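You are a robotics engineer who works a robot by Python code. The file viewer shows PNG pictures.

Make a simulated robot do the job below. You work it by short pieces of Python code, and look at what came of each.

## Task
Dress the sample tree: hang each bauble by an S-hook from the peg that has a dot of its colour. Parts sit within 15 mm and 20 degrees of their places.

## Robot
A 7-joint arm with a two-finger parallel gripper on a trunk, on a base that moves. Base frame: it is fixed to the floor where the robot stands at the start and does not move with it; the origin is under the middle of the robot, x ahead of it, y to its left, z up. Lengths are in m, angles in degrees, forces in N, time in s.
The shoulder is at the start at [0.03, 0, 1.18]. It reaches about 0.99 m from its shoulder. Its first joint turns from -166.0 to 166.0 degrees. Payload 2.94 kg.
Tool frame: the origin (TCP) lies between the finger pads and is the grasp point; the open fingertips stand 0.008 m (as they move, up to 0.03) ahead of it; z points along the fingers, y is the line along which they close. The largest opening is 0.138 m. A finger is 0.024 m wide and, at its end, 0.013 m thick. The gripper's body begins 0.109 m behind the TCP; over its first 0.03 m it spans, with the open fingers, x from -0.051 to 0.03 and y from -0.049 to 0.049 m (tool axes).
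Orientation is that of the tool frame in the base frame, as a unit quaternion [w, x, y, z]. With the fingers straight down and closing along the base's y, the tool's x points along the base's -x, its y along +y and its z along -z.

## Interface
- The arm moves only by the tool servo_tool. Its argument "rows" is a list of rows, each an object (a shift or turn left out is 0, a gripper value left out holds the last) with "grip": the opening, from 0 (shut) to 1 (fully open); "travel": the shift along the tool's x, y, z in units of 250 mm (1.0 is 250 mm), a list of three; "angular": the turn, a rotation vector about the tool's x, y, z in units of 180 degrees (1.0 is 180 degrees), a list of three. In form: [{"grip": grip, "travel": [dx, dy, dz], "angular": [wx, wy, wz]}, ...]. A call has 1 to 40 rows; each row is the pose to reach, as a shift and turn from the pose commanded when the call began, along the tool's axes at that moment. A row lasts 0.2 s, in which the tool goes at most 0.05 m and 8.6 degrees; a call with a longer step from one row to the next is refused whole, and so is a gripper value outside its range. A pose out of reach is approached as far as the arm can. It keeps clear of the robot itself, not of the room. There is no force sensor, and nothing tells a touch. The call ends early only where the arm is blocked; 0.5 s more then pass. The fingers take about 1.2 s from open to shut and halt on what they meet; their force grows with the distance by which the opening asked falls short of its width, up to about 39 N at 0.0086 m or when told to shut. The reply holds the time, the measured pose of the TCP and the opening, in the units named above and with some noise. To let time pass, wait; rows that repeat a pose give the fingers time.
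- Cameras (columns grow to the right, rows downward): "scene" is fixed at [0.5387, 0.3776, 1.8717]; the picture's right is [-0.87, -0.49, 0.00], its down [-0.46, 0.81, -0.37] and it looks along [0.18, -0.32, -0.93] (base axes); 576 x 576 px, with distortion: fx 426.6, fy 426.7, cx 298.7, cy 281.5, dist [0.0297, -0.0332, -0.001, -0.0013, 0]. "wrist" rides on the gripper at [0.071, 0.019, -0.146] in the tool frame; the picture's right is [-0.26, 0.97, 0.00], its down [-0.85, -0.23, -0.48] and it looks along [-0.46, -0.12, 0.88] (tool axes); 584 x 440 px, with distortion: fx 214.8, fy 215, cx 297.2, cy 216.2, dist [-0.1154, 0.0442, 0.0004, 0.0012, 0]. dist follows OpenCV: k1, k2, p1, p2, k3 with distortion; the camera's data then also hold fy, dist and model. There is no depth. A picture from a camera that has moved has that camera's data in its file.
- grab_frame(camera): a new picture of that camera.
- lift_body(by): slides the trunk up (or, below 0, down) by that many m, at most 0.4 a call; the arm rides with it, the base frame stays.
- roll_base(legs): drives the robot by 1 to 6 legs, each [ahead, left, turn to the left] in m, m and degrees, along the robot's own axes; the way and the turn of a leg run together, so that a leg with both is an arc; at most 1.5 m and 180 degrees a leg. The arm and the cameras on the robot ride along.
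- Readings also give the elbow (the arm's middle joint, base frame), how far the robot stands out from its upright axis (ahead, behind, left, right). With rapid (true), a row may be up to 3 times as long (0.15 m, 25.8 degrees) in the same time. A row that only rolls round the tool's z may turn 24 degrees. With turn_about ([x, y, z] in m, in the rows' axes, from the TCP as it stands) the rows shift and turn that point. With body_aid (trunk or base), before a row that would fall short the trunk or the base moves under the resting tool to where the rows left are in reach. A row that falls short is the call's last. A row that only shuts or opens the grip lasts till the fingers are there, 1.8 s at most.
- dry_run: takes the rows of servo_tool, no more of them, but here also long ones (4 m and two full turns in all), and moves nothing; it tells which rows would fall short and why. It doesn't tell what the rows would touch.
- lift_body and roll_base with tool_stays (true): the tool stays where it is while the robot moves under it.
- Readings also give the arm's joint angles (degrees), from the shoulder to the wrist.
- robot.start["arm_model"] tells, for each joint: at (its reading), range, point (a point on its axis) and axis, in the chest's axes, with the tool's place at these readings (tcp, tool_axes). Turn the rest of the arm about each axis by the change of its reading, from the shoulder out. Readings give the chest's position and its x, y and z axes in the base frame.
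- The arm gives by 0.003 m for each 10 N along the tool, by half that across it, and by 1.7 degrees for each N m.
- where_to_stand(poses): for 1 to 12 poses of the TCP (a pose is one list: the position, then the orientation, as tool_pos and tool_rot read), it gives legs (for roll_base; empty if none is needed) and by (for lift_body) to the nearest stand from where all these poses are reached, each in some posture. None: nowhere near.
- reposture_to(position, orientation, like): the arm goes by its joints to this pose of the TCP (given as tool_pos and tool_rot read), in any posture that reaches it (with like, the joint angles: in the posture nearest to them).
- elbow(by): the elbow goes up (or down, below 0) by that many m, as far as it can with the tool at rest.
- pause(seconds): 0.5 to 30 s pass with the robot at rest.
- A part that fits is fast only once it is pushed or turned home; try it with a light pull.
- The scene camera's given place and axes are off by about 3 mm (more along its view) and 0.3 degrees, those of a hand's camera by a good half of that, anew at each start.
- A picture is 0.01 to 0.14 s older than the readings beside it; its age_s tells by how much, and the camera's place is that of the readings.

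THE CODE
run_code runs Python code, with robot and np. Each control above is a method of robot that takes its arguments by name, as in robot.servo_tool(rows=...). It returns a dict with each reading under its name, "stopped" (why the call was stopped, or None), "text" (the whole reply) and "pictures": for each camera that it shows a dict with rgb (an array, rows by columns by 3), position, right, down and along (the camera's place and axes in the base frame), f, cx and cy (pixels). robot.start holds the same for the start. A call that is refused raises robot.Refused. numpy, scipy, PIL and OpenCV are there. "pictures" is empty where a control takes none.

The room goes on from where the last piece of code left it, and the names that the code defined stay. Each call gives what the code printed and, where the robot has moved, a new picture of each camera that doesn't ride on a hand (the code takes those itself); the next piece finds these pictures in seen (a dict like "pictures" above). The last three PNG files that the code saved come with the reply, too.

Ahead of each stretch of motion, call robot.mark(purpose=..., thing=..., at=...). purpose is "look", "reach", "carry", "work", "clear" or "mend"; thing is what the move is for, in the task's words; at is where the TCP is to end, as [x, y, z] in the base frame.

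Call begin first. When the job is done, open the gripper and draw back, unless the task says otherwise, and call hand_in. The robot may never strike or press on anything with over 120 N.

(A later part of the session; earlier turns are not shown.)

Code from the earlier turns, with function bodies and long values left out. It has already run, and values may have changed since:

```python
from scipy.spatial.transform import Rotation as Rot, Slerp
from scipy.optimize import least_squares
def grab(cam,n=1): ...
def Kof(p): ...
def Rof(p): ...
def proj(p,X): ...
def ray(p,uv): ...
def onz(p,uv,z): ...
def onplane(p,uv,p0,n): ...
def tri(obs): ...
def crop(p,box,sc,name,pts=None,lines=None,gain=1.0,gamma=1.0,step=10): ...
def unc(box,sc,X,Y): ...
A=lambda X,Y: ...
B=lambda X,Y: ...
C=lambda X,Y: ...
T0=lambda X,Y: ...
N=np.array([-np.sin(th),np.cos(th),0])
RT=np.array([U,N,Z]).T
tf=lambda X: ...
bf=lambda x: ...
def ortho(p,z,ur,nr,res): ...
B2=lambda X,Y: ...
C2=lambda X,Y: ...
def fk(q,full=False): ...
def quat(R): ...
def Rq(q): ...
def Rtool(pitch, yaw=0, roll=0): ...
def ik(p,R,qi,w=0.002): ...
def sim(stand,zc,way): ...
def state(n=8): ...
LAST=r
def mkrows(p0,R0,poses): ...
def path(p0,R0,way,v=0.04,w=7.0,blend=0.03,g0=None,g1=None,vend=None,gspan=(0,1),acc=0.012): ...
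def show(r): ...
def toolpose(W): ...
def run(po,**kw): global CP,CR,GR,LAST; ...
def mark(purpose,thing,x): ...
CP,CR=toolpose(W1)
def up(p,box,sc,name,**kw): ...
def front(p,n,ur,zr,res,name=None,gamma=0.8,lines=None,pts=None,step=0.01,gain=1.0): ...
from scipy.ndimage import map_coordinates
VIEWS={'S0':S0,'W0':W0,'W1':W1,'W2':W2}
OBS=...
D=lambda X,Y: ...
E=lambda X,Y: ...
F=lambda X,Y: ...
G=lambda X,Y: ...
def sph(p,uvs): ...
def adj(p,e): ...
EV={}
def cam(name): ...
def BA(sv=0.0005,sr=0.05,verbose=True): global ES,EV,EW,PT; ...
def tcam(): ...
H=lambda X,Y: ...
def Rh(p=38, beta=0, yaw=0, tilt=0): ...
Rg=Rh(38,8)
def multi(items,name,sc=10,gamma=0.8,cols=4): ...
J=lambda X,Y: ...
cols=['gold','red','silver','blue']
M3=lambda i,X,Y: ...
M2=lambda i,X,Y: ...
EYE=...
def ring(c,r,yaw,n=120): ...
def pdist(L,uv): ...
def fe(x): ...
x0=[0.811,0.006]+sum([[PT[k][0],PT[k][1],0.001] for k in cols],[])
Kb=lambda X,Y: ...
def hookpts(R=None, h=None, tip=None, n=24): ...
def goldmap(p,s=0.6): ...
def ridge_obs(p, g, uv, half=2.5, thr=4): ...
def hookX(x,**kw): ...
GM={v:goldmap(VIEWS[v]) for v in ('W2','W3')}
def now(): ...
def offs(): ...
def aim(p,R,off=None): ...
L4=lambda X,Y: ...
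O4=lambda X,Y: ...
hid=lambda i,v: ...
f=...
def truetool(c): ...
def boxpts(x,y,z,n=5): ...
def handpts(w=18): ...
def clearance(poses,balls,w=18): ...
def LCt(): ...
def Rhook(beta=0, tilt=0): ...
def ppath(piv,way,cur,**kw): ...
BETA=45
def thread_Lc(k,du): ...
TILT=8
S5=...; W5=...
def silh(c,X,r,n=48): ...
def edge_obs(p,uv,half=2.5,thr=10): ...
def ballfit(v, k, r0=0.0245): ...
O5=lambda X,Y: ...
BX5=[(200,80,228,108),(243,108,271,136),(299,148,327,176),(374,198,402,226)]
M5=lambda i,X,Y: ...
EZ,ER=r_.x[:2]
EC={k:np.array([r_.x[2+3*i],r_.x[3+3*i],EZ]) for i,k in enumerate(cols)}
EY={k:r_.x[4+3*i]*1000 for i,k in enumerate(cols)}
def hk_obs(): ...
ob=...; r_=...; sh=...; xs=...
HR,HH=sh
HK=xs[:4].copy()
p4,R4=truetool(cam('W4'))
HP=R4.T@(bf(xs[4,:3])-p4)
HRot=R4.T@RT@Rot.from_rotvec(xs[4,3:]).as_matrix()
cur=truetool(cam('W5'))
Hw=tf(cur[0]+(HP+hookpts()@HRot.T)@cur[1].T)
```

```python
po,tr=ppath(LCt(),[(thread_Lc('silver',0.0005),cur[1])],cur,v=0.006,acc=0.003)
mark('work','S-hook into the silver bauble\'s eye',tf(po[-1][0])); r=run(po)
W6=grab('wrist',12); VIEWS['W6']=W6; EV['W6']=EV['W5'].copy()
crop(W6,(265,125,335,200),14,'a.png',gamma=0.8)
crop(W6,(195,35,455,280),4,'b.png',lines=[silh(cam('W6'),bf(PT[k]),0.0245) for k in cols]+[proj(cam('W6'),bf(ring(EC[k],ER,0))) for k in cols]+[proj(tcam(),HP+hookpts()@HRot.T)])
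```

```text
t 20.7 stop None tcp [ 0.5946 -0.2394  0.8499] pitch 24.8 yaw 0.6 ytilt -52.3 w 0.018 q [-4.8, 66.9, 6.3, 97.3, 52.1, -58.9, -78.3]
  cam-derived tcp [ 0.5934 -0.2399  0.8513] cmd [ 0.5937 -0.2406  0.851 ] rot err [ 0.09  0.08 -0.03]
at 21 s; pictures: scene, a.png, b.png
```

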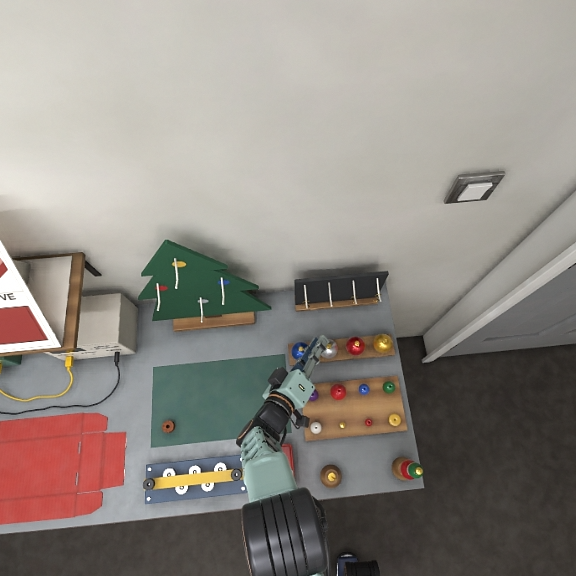

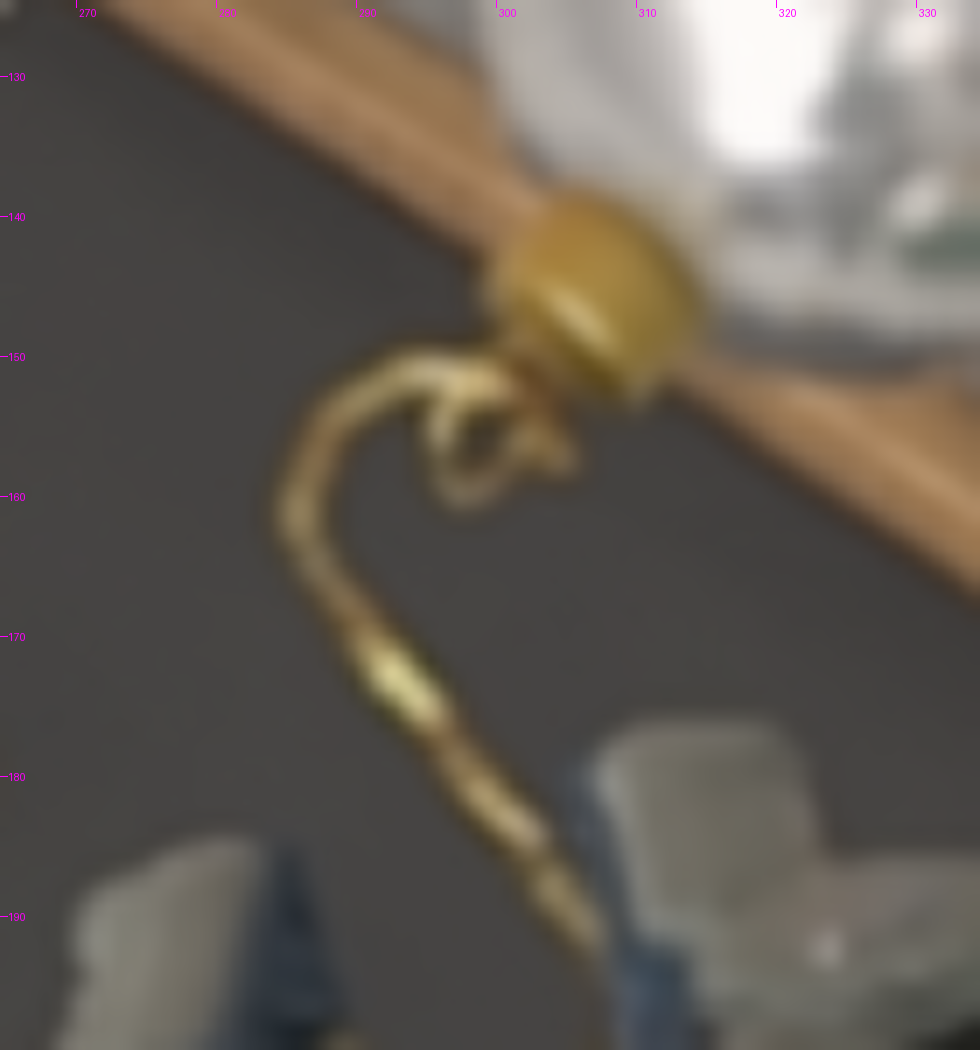

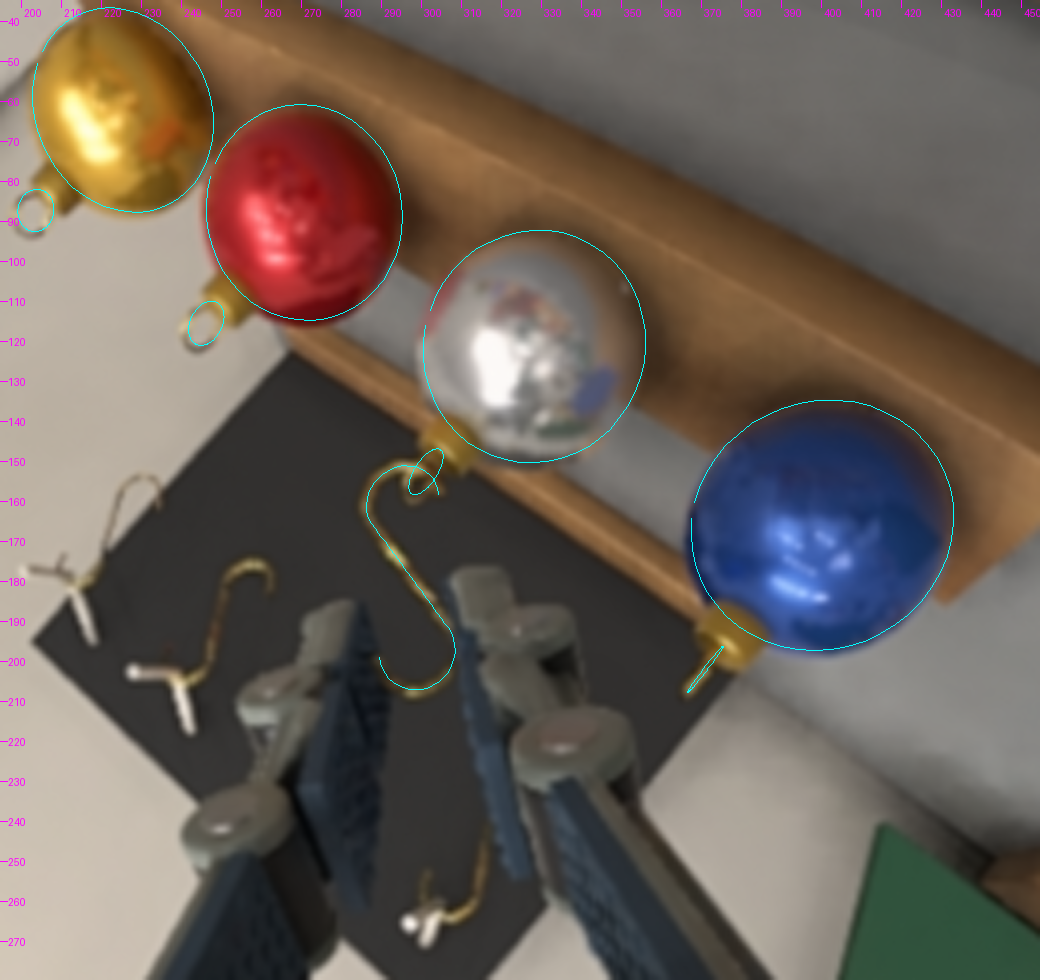

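```python
OFF=(cur[0]-bf([0.5791,-0.2404,0.8513]),cur[1]@CR.T); print(tf(OFF[0]),np.degrees(Rot.from_matrix(OFF[1]).as_rotvec()))
def est(): return CP+OFF[0],OFF[1]@CR
TIP={'silver':PT['tsil_tip'].copy(),'blue':PT['tblue_tip'].copy()}
def lift_carry(k,tip,cur,zup=0.906,via=()):
    lc=tf(cur[0]+cur[1]@LCt()); R0=Rhook(0,0); dz=np.array([0,0,-2*HH])
    end=tip+[0,0.022,0.001]+dz
    way=[(lc+[0,0,0.003],Rhook(14,3)),(lc+[0,0,0.018],R0),(np.array([lc[0],lc[1],zup]),R0)]+[(np.array(a),R0) for a in via]+[(end,R0)]
    return way
cur=est()
way=lift_carry('silver',TIP['silver'],cur,zup=0.912,via=[(0.70,-0.262,0.908)])
po,tr=ppath(LCt(),way,cur,v=0.028,w=7.5,acc=0.005,vend=0.003,blend=[0.006,0.01,0.035,0.05])
def ballclear(tr,others):
    B=np.array([tf(a+b@LCt())+[0,0,-0.0495] for a,b,g in tr]); t=np.linspace(0,len(B)-1,400); B=np.stack([np.interp(t,np.arange(len(B)),B[:,j]) for j in range(3)],1)
    return {k:(round(np.linalg.norm(B-PT[k],axis=1).min()-0.049,4),round(np.linalg.norm(B-EC[k],axis=1).min()-0.031,4)) for k in others}
for a,b,g in tr: print(tf(a+b@LCt()),round(np.degrees(np.arcsin(tf(b@HRot[:,2])[0])),1))
print(clearance(tr,['gold','red','blue']),ballclear(tr,['red','blue'])); d=robot.dry_run(rows=mkrows(CP,CR,po))['text']; print(d)
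```

```text
[ 0.0003 -0.0001 -0.001 ] [ 0.1392  0.1325 -0.0098]
[ 0.5591 -0.2516  0.8179] 44.5
[ 0.5591 -0.2516  0.8181] 42.4
[ 0.5591 -0.2516  0.8184] 39.2
[ 0.5591 -0.2516  0.8188] 34.6
[ 0.5591 -0.2516  0.8194] 28.8
[ 0.5591 -0.2516  0.8201] 21.9
[ 0.5591 -0.2516  0.8209] 14.6
[ 0.5591 -0.2516  0.8278] 7.5
[ 0.5591 -0.2516  0.8388] 0.4
[ 0.5591 -0.2516  0.8661] 0.0
[ 0.5616 -0.2518  0.8931] 0.0
[ 0.5815 -0.2532  0.9099] 0.0
[ 0.6086 -0.2552  0.9106] 0.0
[ 0.6359 -0.2573  0.9098] 0.0
[ 0.6631 -0.2594  0.9089] 0.0
[ 0.6902 -0.2623  0.907 ] 0.0
[ 0.717  -0.266   0.9041] 0.0
[ 0.7434 -0.2706  0.9   ] 0.0
[ 0.7672 -0.2752  0.8957] 0.0
[ 0.7882 -0.2794  0.8919] 0.0
[ 0.8065 -0.283   0.8885] 0.0
[ 0.822  -0.286   0.8857] 0.0
[ 0.8347 -0.2885  0.8833] 0.0
[ 0.8447 -0.2905  0.8815] 0.0
[ 0.852  -0.2919  0.8802] 0.0
[ 0.8565 -0.2928  0.8793] 0.0
[ 0.8582 -0.2932  0.879 ] 0.0
{'gold': 0.1242, 'goldeye': 0.1216, 'red': 0.0692, 'redeye': 0.0603, 'blue': 0.0239, 'blueeye': 0.0107, 'beads': 0.0346, 'rod': 0.0923, 'stack': 0.1667, 'board': 0.0645} {'red': (np.float64(0.0241), np.float64(0.0417)), 'blue': (np.float64(0.0228), np.float64(0.0188))}
every row is in reach
at 21 s; pictures: scene
```

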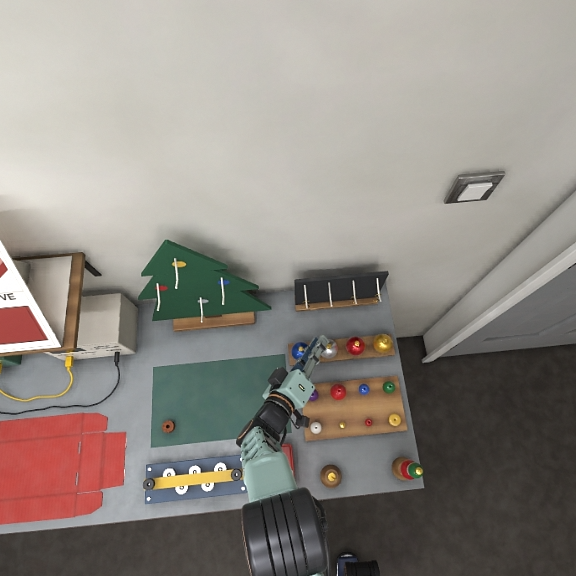

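```python
mark('carry','silver bauble',tf(po[-1][0])); r=run(po)
W7=grab('wrist',1); W7b=grab('wrist',10); print(np.abs(W7['rgb']-W7b['rgb']).mean()); W7=W7b; VIEWS['W7']=W7; S7=grab('scene',8); VIEWS['S7']=S7
crop(W7,(0,0,584,440),2,'a.png',step=50)
def estcam():
    p,R=est(); t=tcam(); q=dict(t); q['position']=p+R@t['position']; q['right'],q['down'],q['along']=Rof(t)@R.T; return q
def pegpts(tip): return np.array([tip,tip+[0,-0.021,-0.0075],tip+[0,-0.0575,0.008]])
crop(W7,(250,125,345,235),9,'b.png',gamma=0.8,lines=[proj(tcam(),HP+hookpts()@HRot.T),proj(estcam(),bf(pegpts(TIP['silver'])))])
crop(S7,(170,280,240,350),12,'c.png')
```

```text
t 26.4 stop None tcp [ 0.8613 -0.2762  0.9249] pitch 37.0 yaw -5.5 ytilt -6.6 w 0.018 q [-9.8, 58.9, 23.9, 88.3, 64.1, -44.8, -61.0]
  cam-derived tcp [ 0.8619 -0.2778  0.9262] cmd [ 0.8609 -0.2779  0.9262] rot err [-0.03 -0.15  0.02]
11.509716557700292
at 26 s; pictures: scene, a.png, b.png, c.png
```

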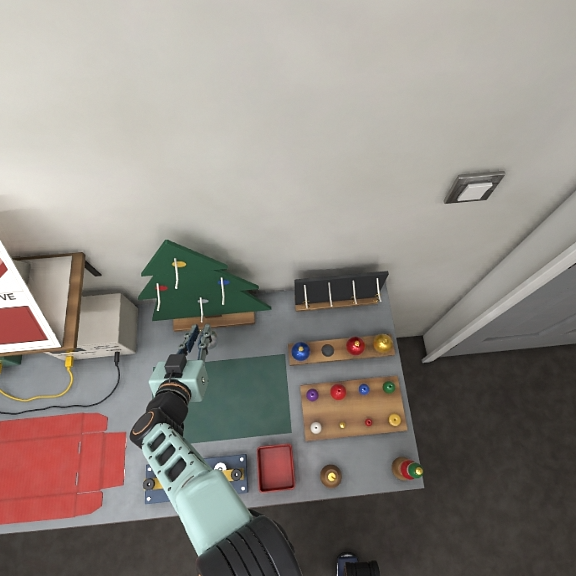

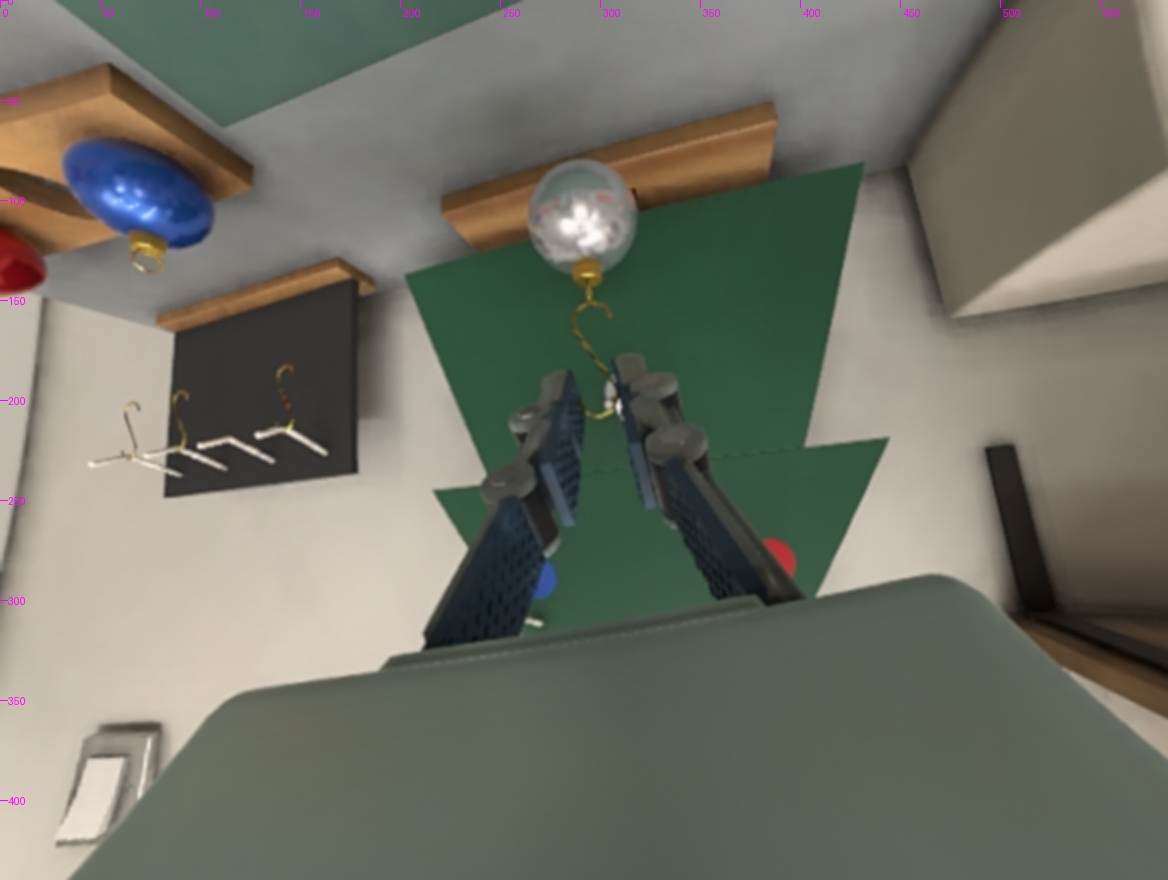

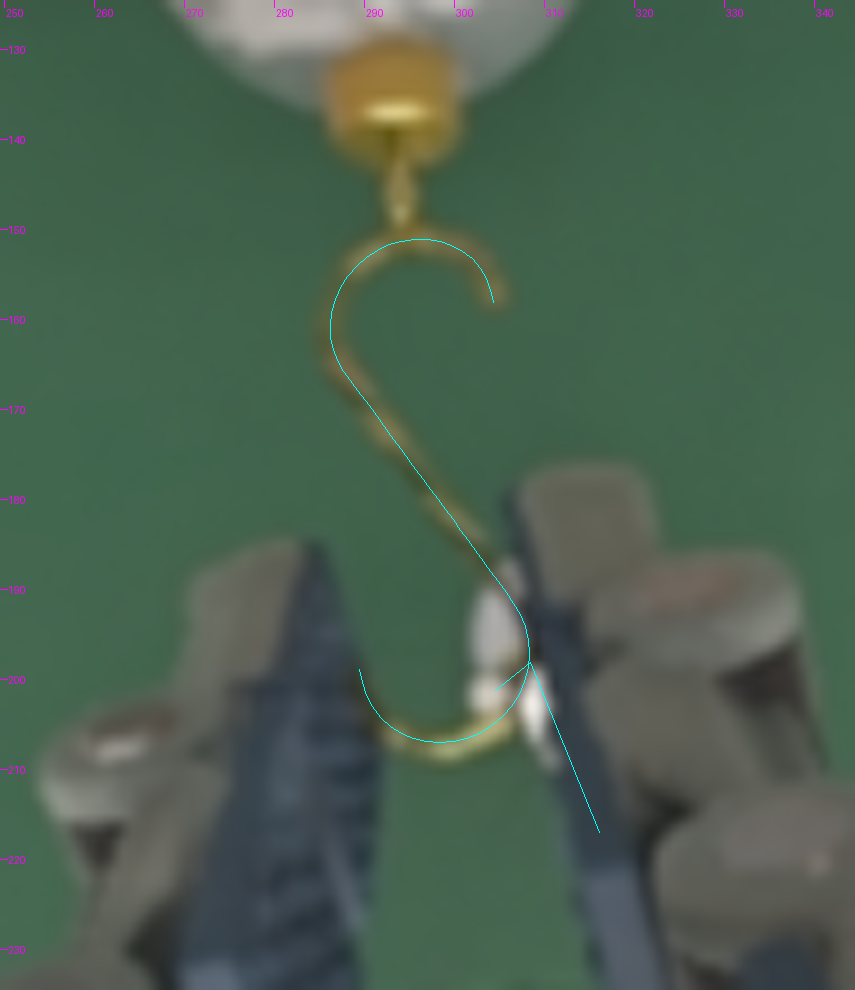

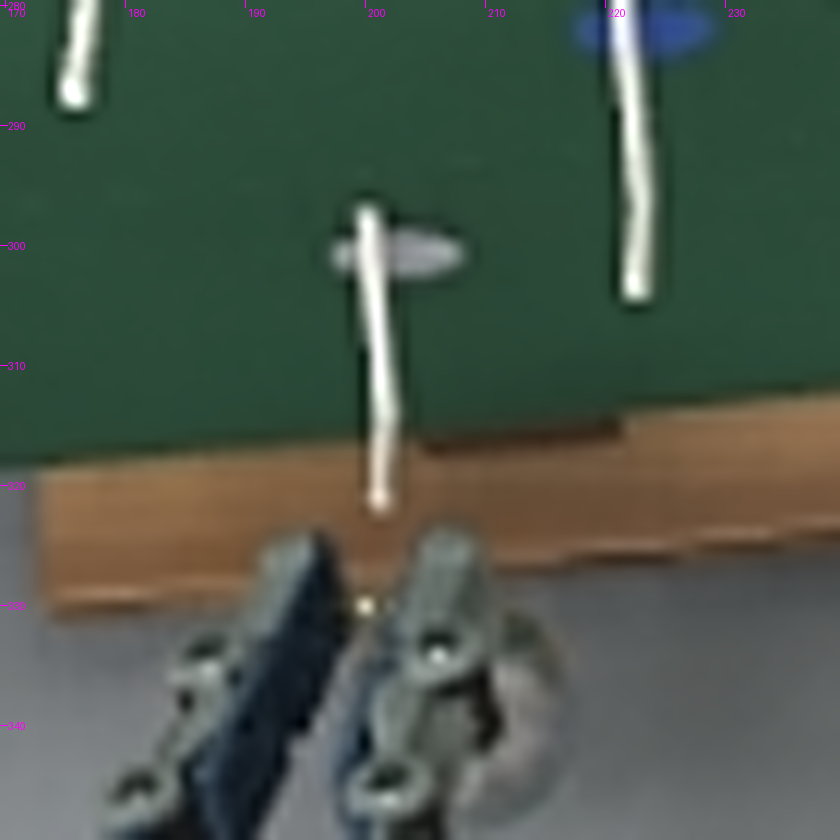

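```python
tip=tf(onplane(estcam(),unc((250,125),9,487,696),bf(TIP['silver']),N)); print(tip,TIP['silver'])
def onto(tip,cur):
    R=cur[1]
    way=[(tip+[0,0.004,0.0005],R),(tip+[0,-0.0195,-0.0075],R),(tip+[0,-0.0213,-0.0132],R)]
    return ppath(HP,way,cur,v=0.010,acc=0.004,vend=0.002,blend=[0.005,0.003])
po,tr=onto(tip,est()); print(len(po),clearance(tr,[]))
mark('carry','silver bauble',tf(po[-1][0])); r=run(po)
W8=grab('wrist',8); S8=grab('scene',8)
crop(W8,(250,125,345,245),9,'b.png',gamma=0.8,lines=[proj(tcam(),HP+hookpts()@HRot.T),proj(estcam(),bf(pegpts(tip)))])
crop(S8,(170,280,240,350),12,'c.png')
```

```text
[ 0.8573 -0.3152  0.9121] [ 0.8582 -0.3152  0.9117]
9 {'beads': 0.1164, 'rod': 0.3116, 'stack': 0.4492, 'board': 0.0212}
t 28.4 stop None tcp [ 0.8601 -0.3198  0.91  ] pitch 37.0 yaw -5.5 ytilt -6.7 w 0.018 q [-10.2, 64.7, 22.7, 77.2, 67.3, -41.2, -67.8]
  cam-derived tcp [ 0.8603 -0.3214  0.9116] cmd [ 0.8599 -0.3212  0.9124] rot err [ 0.   -0.16  0.09]
at 28 s; pictures: scene, b.png, c.png
```

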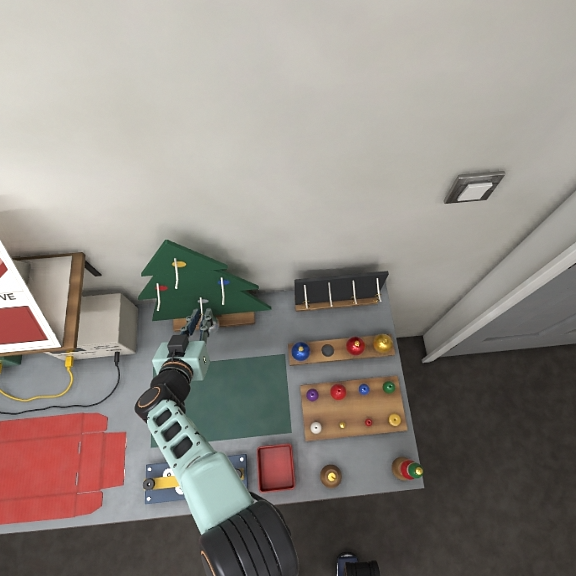

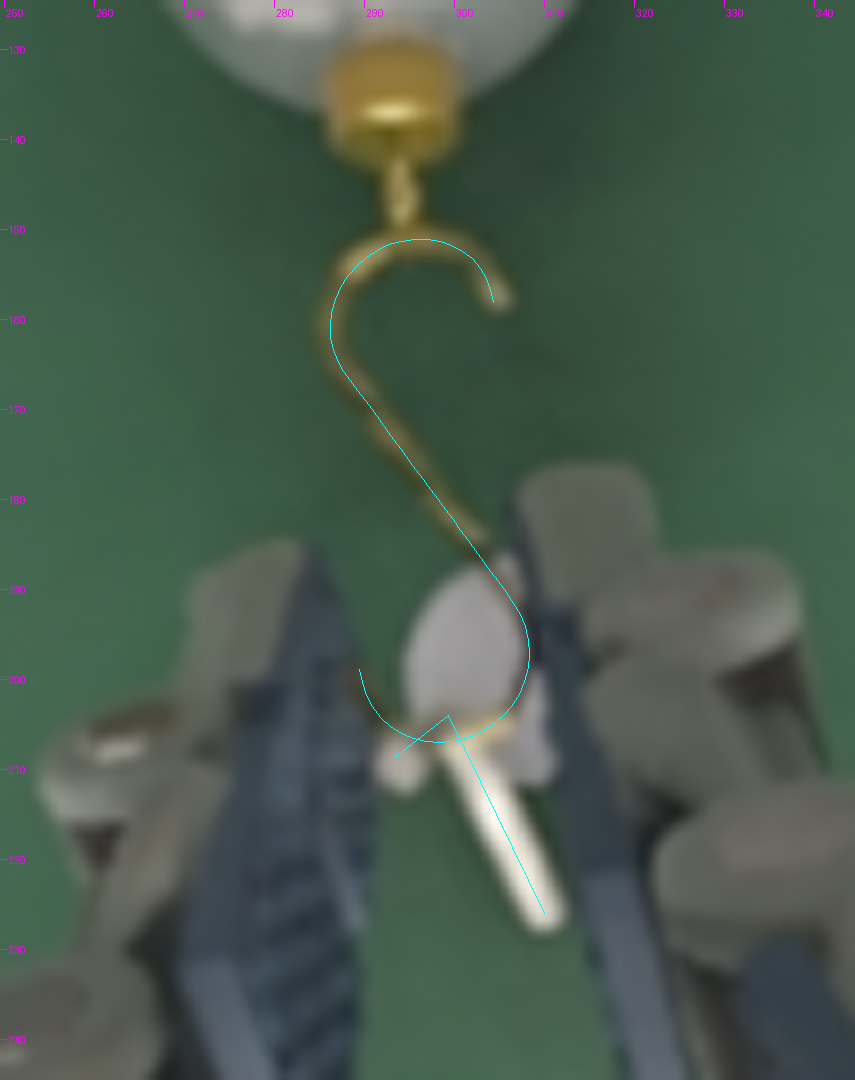

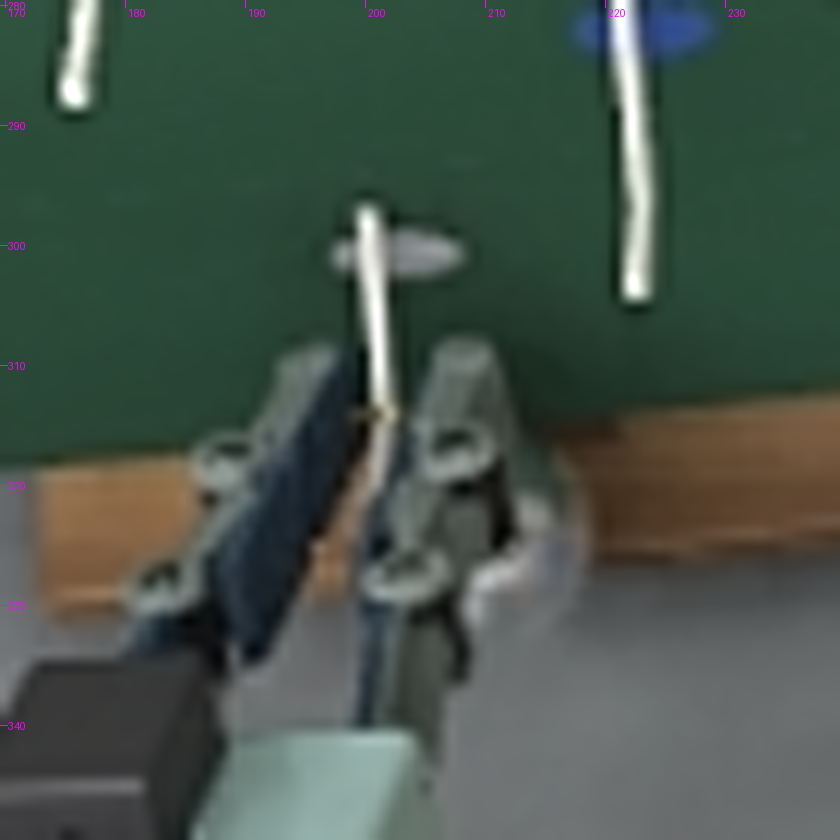

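```python
GO=0.034/0.138; GC=0.016/0.138
def release(thing,back=0.06,g=GO):
    p1=CP-CR[:,2]*back
    po=[(CP.copy(),CR.copy(),g)]+[(a,b,g) for a,b,_ in path(CP,CR,[(p1,CR)],v=0.025,acc=0.01)]
    mark('clear',thing,tf(p1)); return run(po)
r=release('silver bauble')
W9=grab('wrist',6)
crop(W9,(200,60,400,260),5,'a.png',gamma=0.8)
```

```text
t 30.4 stop None tcp [ 0.8694 -0.274   0.9461] pitch 36.9 yaw -5.4 ytilt -6.6 w 0.0342 q [-10.0, 56.6, 25.0, 89.0, 66.8, -45.3, -63.4]
  cam-derived tcp [ 0.8702 -0.2747  0.9474] cmd [ 0.8689 -0.274   0.9483] rot err [-0.07 -0.22  0.21]
at 30 s; pictures: scene, a.png
```

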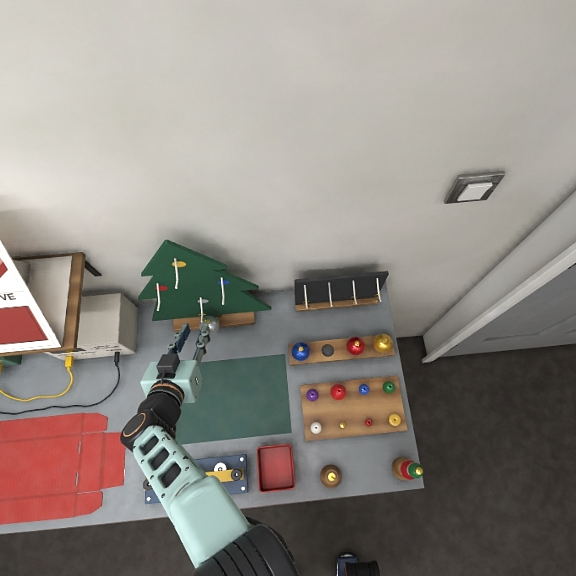

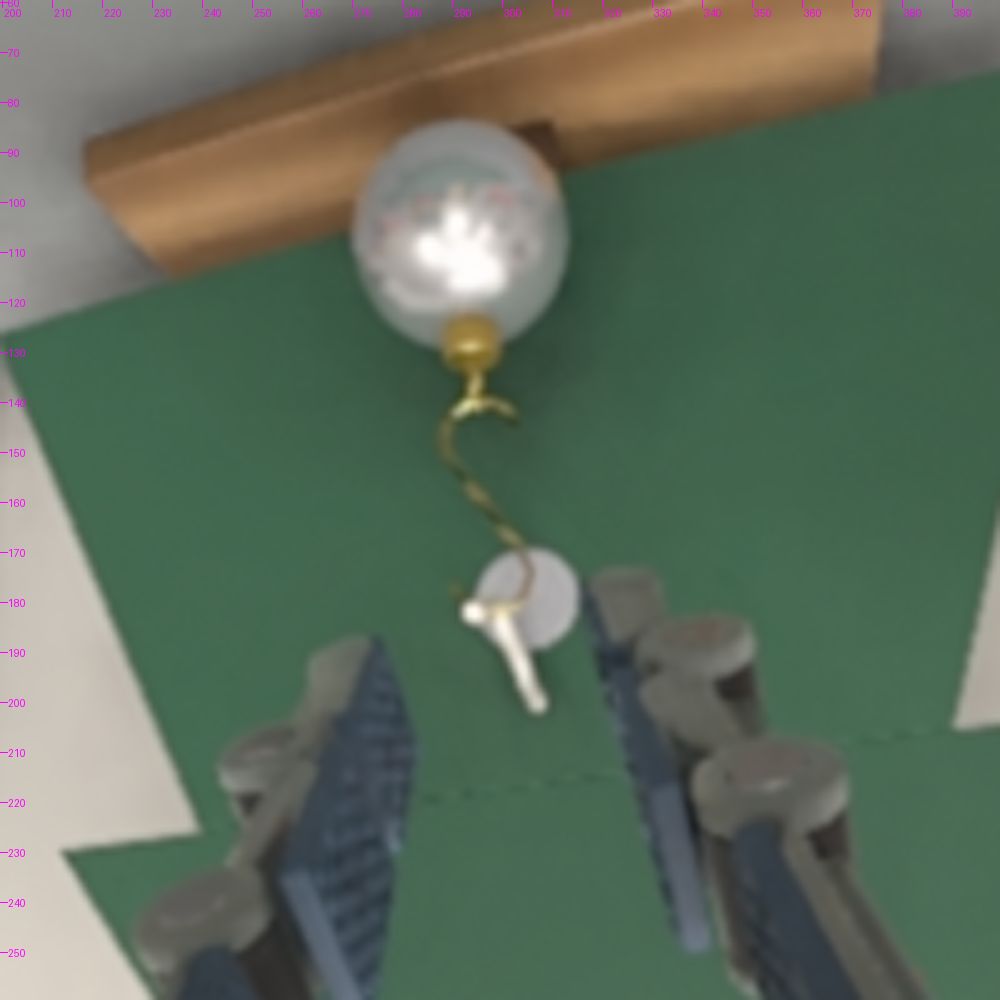

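```python
GT=np.array([0.0005,0,0.0195])
def fetch(i,via=()):
    G=np.array([HK[i,0],-0.3504,0.8784]); R=Rg; back=tf(-R[:,2])
    way=[(np.array(a),R) for a in via]+[(G+back*0.068,R),(G,R)]
    po,tr=ppath(GT,way,est(),v=0.04,acc=0.012,vend=0.004,blend=0.028)
    po=[(a,b,GO) for a,b,g in po]+[(po[-1][0],po[-1][1],GC)]*2
    return po,tr
def pegclear(tr,w=34,skip=None):
    hp=handpts(w); out={}
    T=dict(TIP); T.update({'r%d'%i:PT['r%dtip'%i] for i in range(4)})
    for k,t in T.items():
        pg=pegpts(t); pg=np.vstack([np.linspace(pg[0],pg[1],5),np.linspace(pg[1],pg[2],6)])
        out[k]=round(min(np.linalg.norm(tf(a+hp@b.T)[:,None]-pg[None],axis=2).min() for a,b,g in tr)-0.0025,4)
    return out
po,tr=fetch(0); print(len(po),clearance(tr,['blue','red','gold'],34),pegclear(tr))
d=robot.dry_run(rows=mkrows(CP,CR,po))['text']; print(d)
def fithand(W,c,x0=None):
    # hook pose in the table frame from a located view c; depth prior from the peg's dip
    g=goldmap(W); x=np.array(x0,float); xp=x.copy()
    for it in range(4):
        ob=ridge_obs(W,g,proj(c,bf(hookX(x))),half=3.0 if it==0 else 2.0)
        def f(x):
            pr=proj(c,bf(hookX(x))); return np.concatenate([[np.dot(pr[j]-q,nn)/0.4 for j,q,nn in ob],[(x[1]-xp[1])/0.0007,x[3]/0.02,x[4]/0.15,x[5]/0.04]])
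        r=least_squares(f,x,x_scale=0.001,loss='soft_l1'); x=r.x
    return x,len(ob),r.cost
def aftergrip(i):
    global HP,HRot,WG
    WG=grab('wrist',12); c=estcam()
    x,n,cost=fithand(WG,c,[HK[i,0],-0.3504,0.8784,0,0,0]); print('hook',x[:3],np.degrees(x[3:]),n,cost)
    p,R=est(); HP=R.T@(bf(x[:3])-p); HRot=R.T@RT@Rot.from_rotvec(x[3:]).as_matrix(); print('HP',HP,'Lc',LCt())
    crop(WG,(200,125,400,250),6,'a.png',gamma=0.8,lines=[proj(tcam(),HP+hookpts()@HRot.T)],pts=proj(c,bf([PT[k] for k in PT if k[0]=='r' and k[1].isdigit()])))
print('old Lc',LCt())
if d.startswith('every'):
    mark('reach','S-hook',tf(po[-1][0])); r=run(po); aftergrip(0)
```

```text
17 {'blue': 0.102, 'blueeye': 0.0901, 'red': 0.1309, 'redeye': 0.1242, 'gold': 0.177, 'goldeye': 0.1766, 'beads': 0.0969, 'rod': 0.1563, 'stack': 0.2383, 'board': 0.0222} {'silver': np.float64(0.0201), 'blue': np.float64(0.0656), 'r0': np.float64(0.0128), 'r1': np.float64(0.0137), 'r2': np.float64(0.0735), 'r3': np.float64(0.1334)}
every row is in reach
old Lc [0.0273 0.004  0.04  ]
t 34.2 stop None tcp [ 0.6086 -0.335   0.8896] pitch 37.5 yaw 0.2 ytilt -8.0 w 0.0182 q [17.0, 61.8, 20.2, 87.8, 27.0, -24.3, -49.1]
  cam-derived tcp [ 0.6087 -0.3363  0.8907] cmd [ 0.6092 -0.3352  0.8917] rot err [ 0.05 -0.09  0.09]
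hook [ 0.6079 -0.3504  0.879 ] [1.2334 3.5023 2.4606] 61 10.279445894692271
HP [-0.      0.      0.0192] Lc [0.0269 0.0026 0.0393]
at 34 s; pictures: scene, a.png
```

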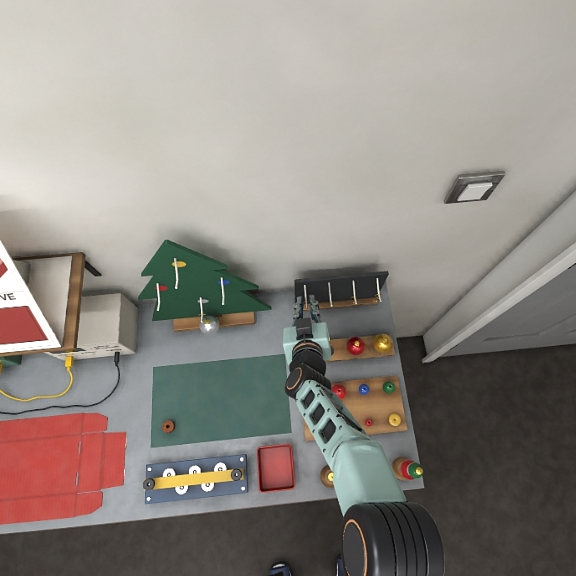

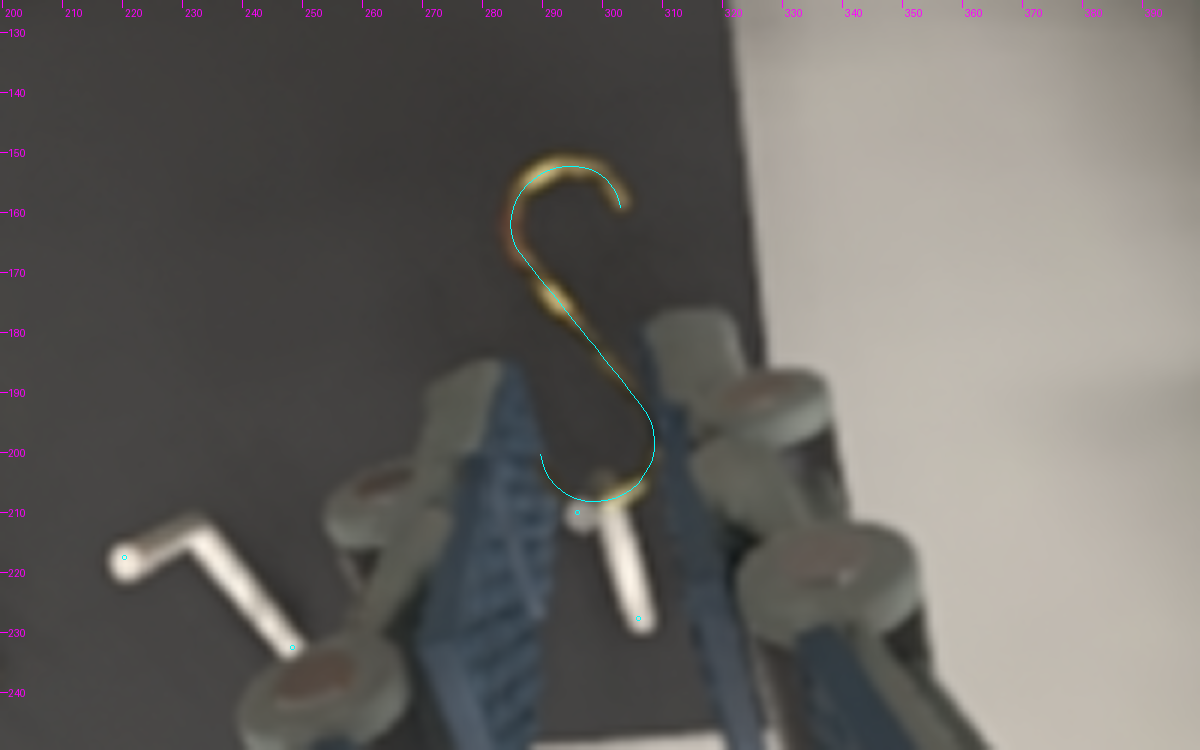

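```python
def to_eye(k):
    cur=est(); lc0=tf(cur[0]+cur[1]@LCt())
    way=[(lc0+[0,0.003,0.0058],cur[1]),(lc0+[0,0.021,0.0135],cur[1]),(lc0+[0,0.045,0.018],cur[1]),(thread_Lc(k,-0.014)+[0,-0.008,0.016],Rhook(BETA-8,TILT)),(thread_Lc(k,-0.013),Rhook(BETA,TILT))]
    return ppath(LCt(),way,cur,v=0.02,w=7.5,acc=0.002,vend=0.004,blend=[0.003,0.005,0.012,0.01])
def tipclear(tr,k):
    H_=HP+hookpts()@HRot.T; rg=ring(EC[k],ER,0,30)
    return [round(float(np.linalg.norm(tf(a+H_@b.T)[:,None]-rg[None],axis=2).min()),4) for a,b,g in tr[-7:]]
def locate(W,balls,rb=0.0242):
    c0=estcam(); c0['rgb']=W['rgb']; e=np.zeros(6)
    for it in range(3):
        c=adj(c0,e); ob=[]
        for k in balls: ob+=[(k,i,q,nn) for i,q,nn in edge_obs(c,silh(c,bf(PT[k]),rb),half=3 if it==0 else 2)]
        def f(x):
            c=adj(c0,x[:6]); S={k:silh(c,bf(PT[k]),x[6]) for k in balls}
            return np.concatenate([[np.dot(S[k][i]-q,nn)/0.8 for k,i,q,nn in ob],x[:3]/0.001,x[3:6]/0.0015,[(x[6]-0.0242)/0.0002]])
        r=least_squares(f,np.concatenate([e,[rb]]),x_scale=0.001,loss='soft_l1'); e=r.x[:6]; rb=r.x[6]
    print('located',(e*[1000,1000,1000,57.3,57.3,57.3]).round(2),rb,len(ob),round(r.cost,1)); return adj(c0,e)
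def ateye(k,balls):
    global WE,CE,cur
    WE=grab('wrist',12); CE=locate(WE,balls); cur=truetool(CE)
    Hw=tf(cur[0]+(HP+hookpts()@HRot.T)@cur[1].T); print('tip-eye',Hw[-1]-EC[k],'tool vs est',tf(cur[0]-est()[0]))
    Ls=[proj(tcam(),HP+hookpts()@HRot.T)]+[proj(CE,bf(ring(EC[b],ER,EY[b]))) for b in balls]+[silh(CE,bf(PT[b]),0.0242) for b in balls]
    crop(WE,(270,125,350,215),11,'a.png',gamma=0.8,lines=Ls)
    crop(WE,(195,35,455,280),4,'b.png',lines=Ls,pts=proj(CE,bf([PT[k] for k in PT if k[0]=='r' and k[1].isdigit()])))
po,tr=to_eye('blue'); print(clearance(tr,['blue','red','gold']),tipclear(tr,'blue'))
d=robot.dry_run(rows=mkrows(CP,CR,po))['text']; print(d)
if d.startswith('every'):
    mark('carry','S-hook',tf(po[-1][0])); r=run(po); ateye('blue',['blue','red','gold'])
```

```text
{'blue': 0.0196, 'blueeye': 0.0063, 'red': 0.1259, 'redeye': 0.1205, 'gold': 0.1801, 'goldeye': 0.1769, 'beads': 0.0392, 'rod': 0.1273, 'stack': 0.2306, 'board': 0.0227} [0.0396, 0.0288, 0.0197, 0.0124, 0.0076, 0.0077, 0.0083]
every row is in reach
t 37.7 stop None tcp [ 0.6519 -0.2392  0.8511] pitch 28.1 yaw 5.1 ytilt -49.3 w 0.0182 q [-11.3, 65.2, 4.7, 96.7, 57.7, -54.2, -79.2]
  cam-derived tcp [ 0.653  -0.2406  0.851 ] cmd [ 0.6509 -0.2413  0.8515] rot err [ 0.01 -0.14 -0.14]
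located [ 0.83  0.53 -1.08 -0.06  0.03 -0.22] 0.024273259661738527 125 26.9
tip-eye [-0.006   0.0017  0.0011] tool vs est [ 0.0011  0.0009 -0.0001]
at 38 s; pictures: scene, a.png, b.png
```

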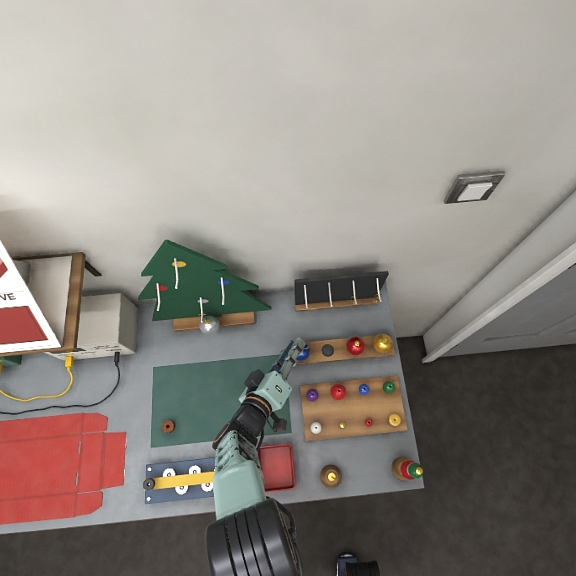

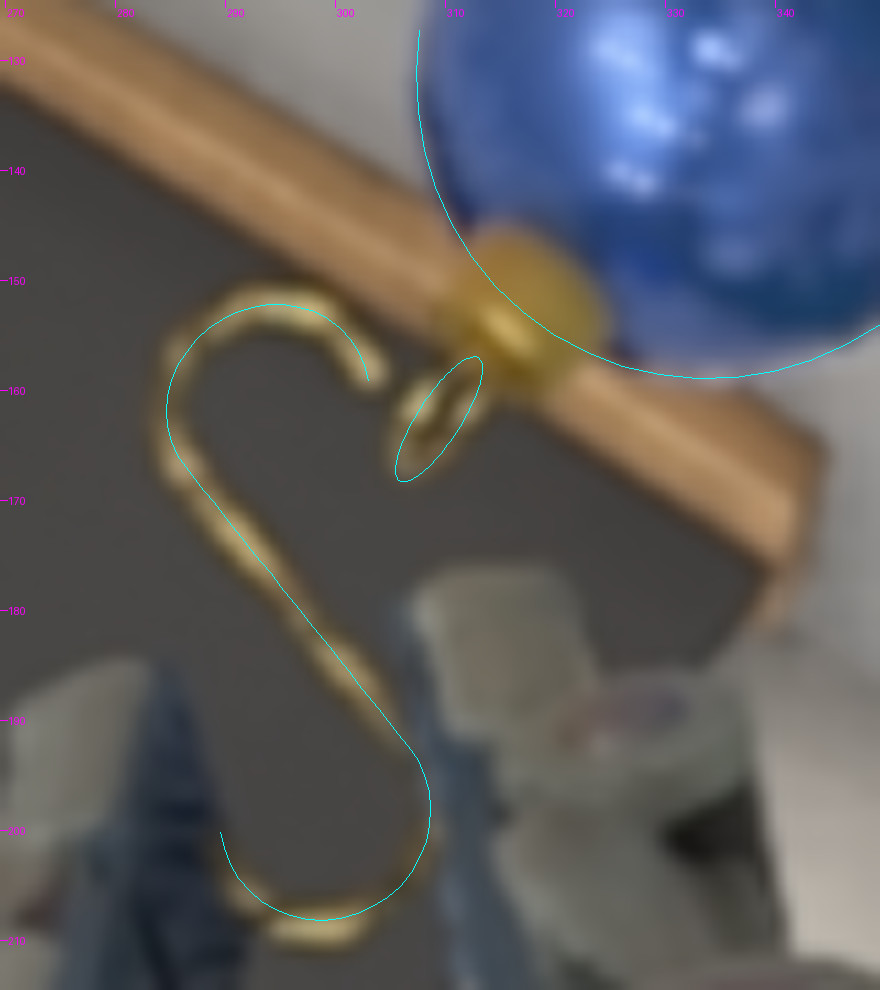

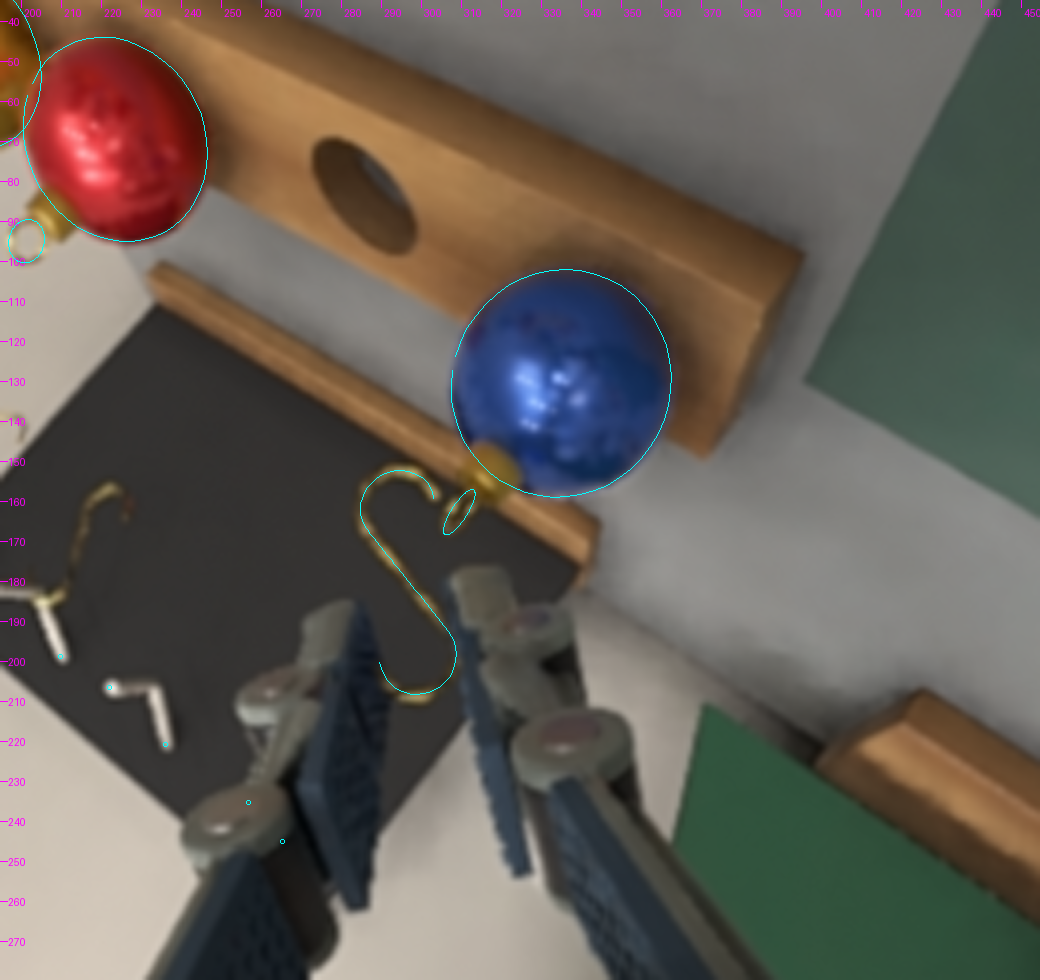

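```python
def thread(k):
    global OFF,WT
    OFF=(cur[0]-CP,cur[1]@CR.T)
    sh_=np.array([0,-0.0004,0]); lc=tf(cur[0]+cur[1]@LCt())
    w1=thread_Lc(k,0)+sh_; w1[0]=lc[0]+0.003
    po,tr=ppath(LCt(),[(w1,cur[1]),(thread_Lc(k,0.0003)+sh_,cur[1])],cur,v=0.006,acc=0.003,blend=0.002)
    mark('work','S-hook into the %s bauble\'s eye'%k,tf(po[-1][0])); r=run(po)
    WT=grab('wrist',10); c=estcam()
    multi([(WT,(272,125,332,185),{}),(WT,(272,125,332,185),dict(lines=[proj(tcam(),HP+hookpts()@HRot.T),proj(c,bf(ring(EC[k],ER,EY[k]))),silh(c,bf(PT[k]),0.0242)]))],'a.png',sc=12)
thread('blue')
```

```text
t 38.9 stop None tcp [ 0.6628 -0.2418  0.8506] pitch 28.3 yaw 5.2 ytilt -48.9 w 0.0182 q [-12.2, 65.5, 5.1, 95.7, 59.2, -54.4, -80.2]
  cam-derived tcp [ 0.6628 -0.2427  0.8512] cmd [ 0.663  -0.2426  0.8517] rot err [ 0.12 -0.18 -0.2 ]
at 39 s; pictures: scene, a.png
```

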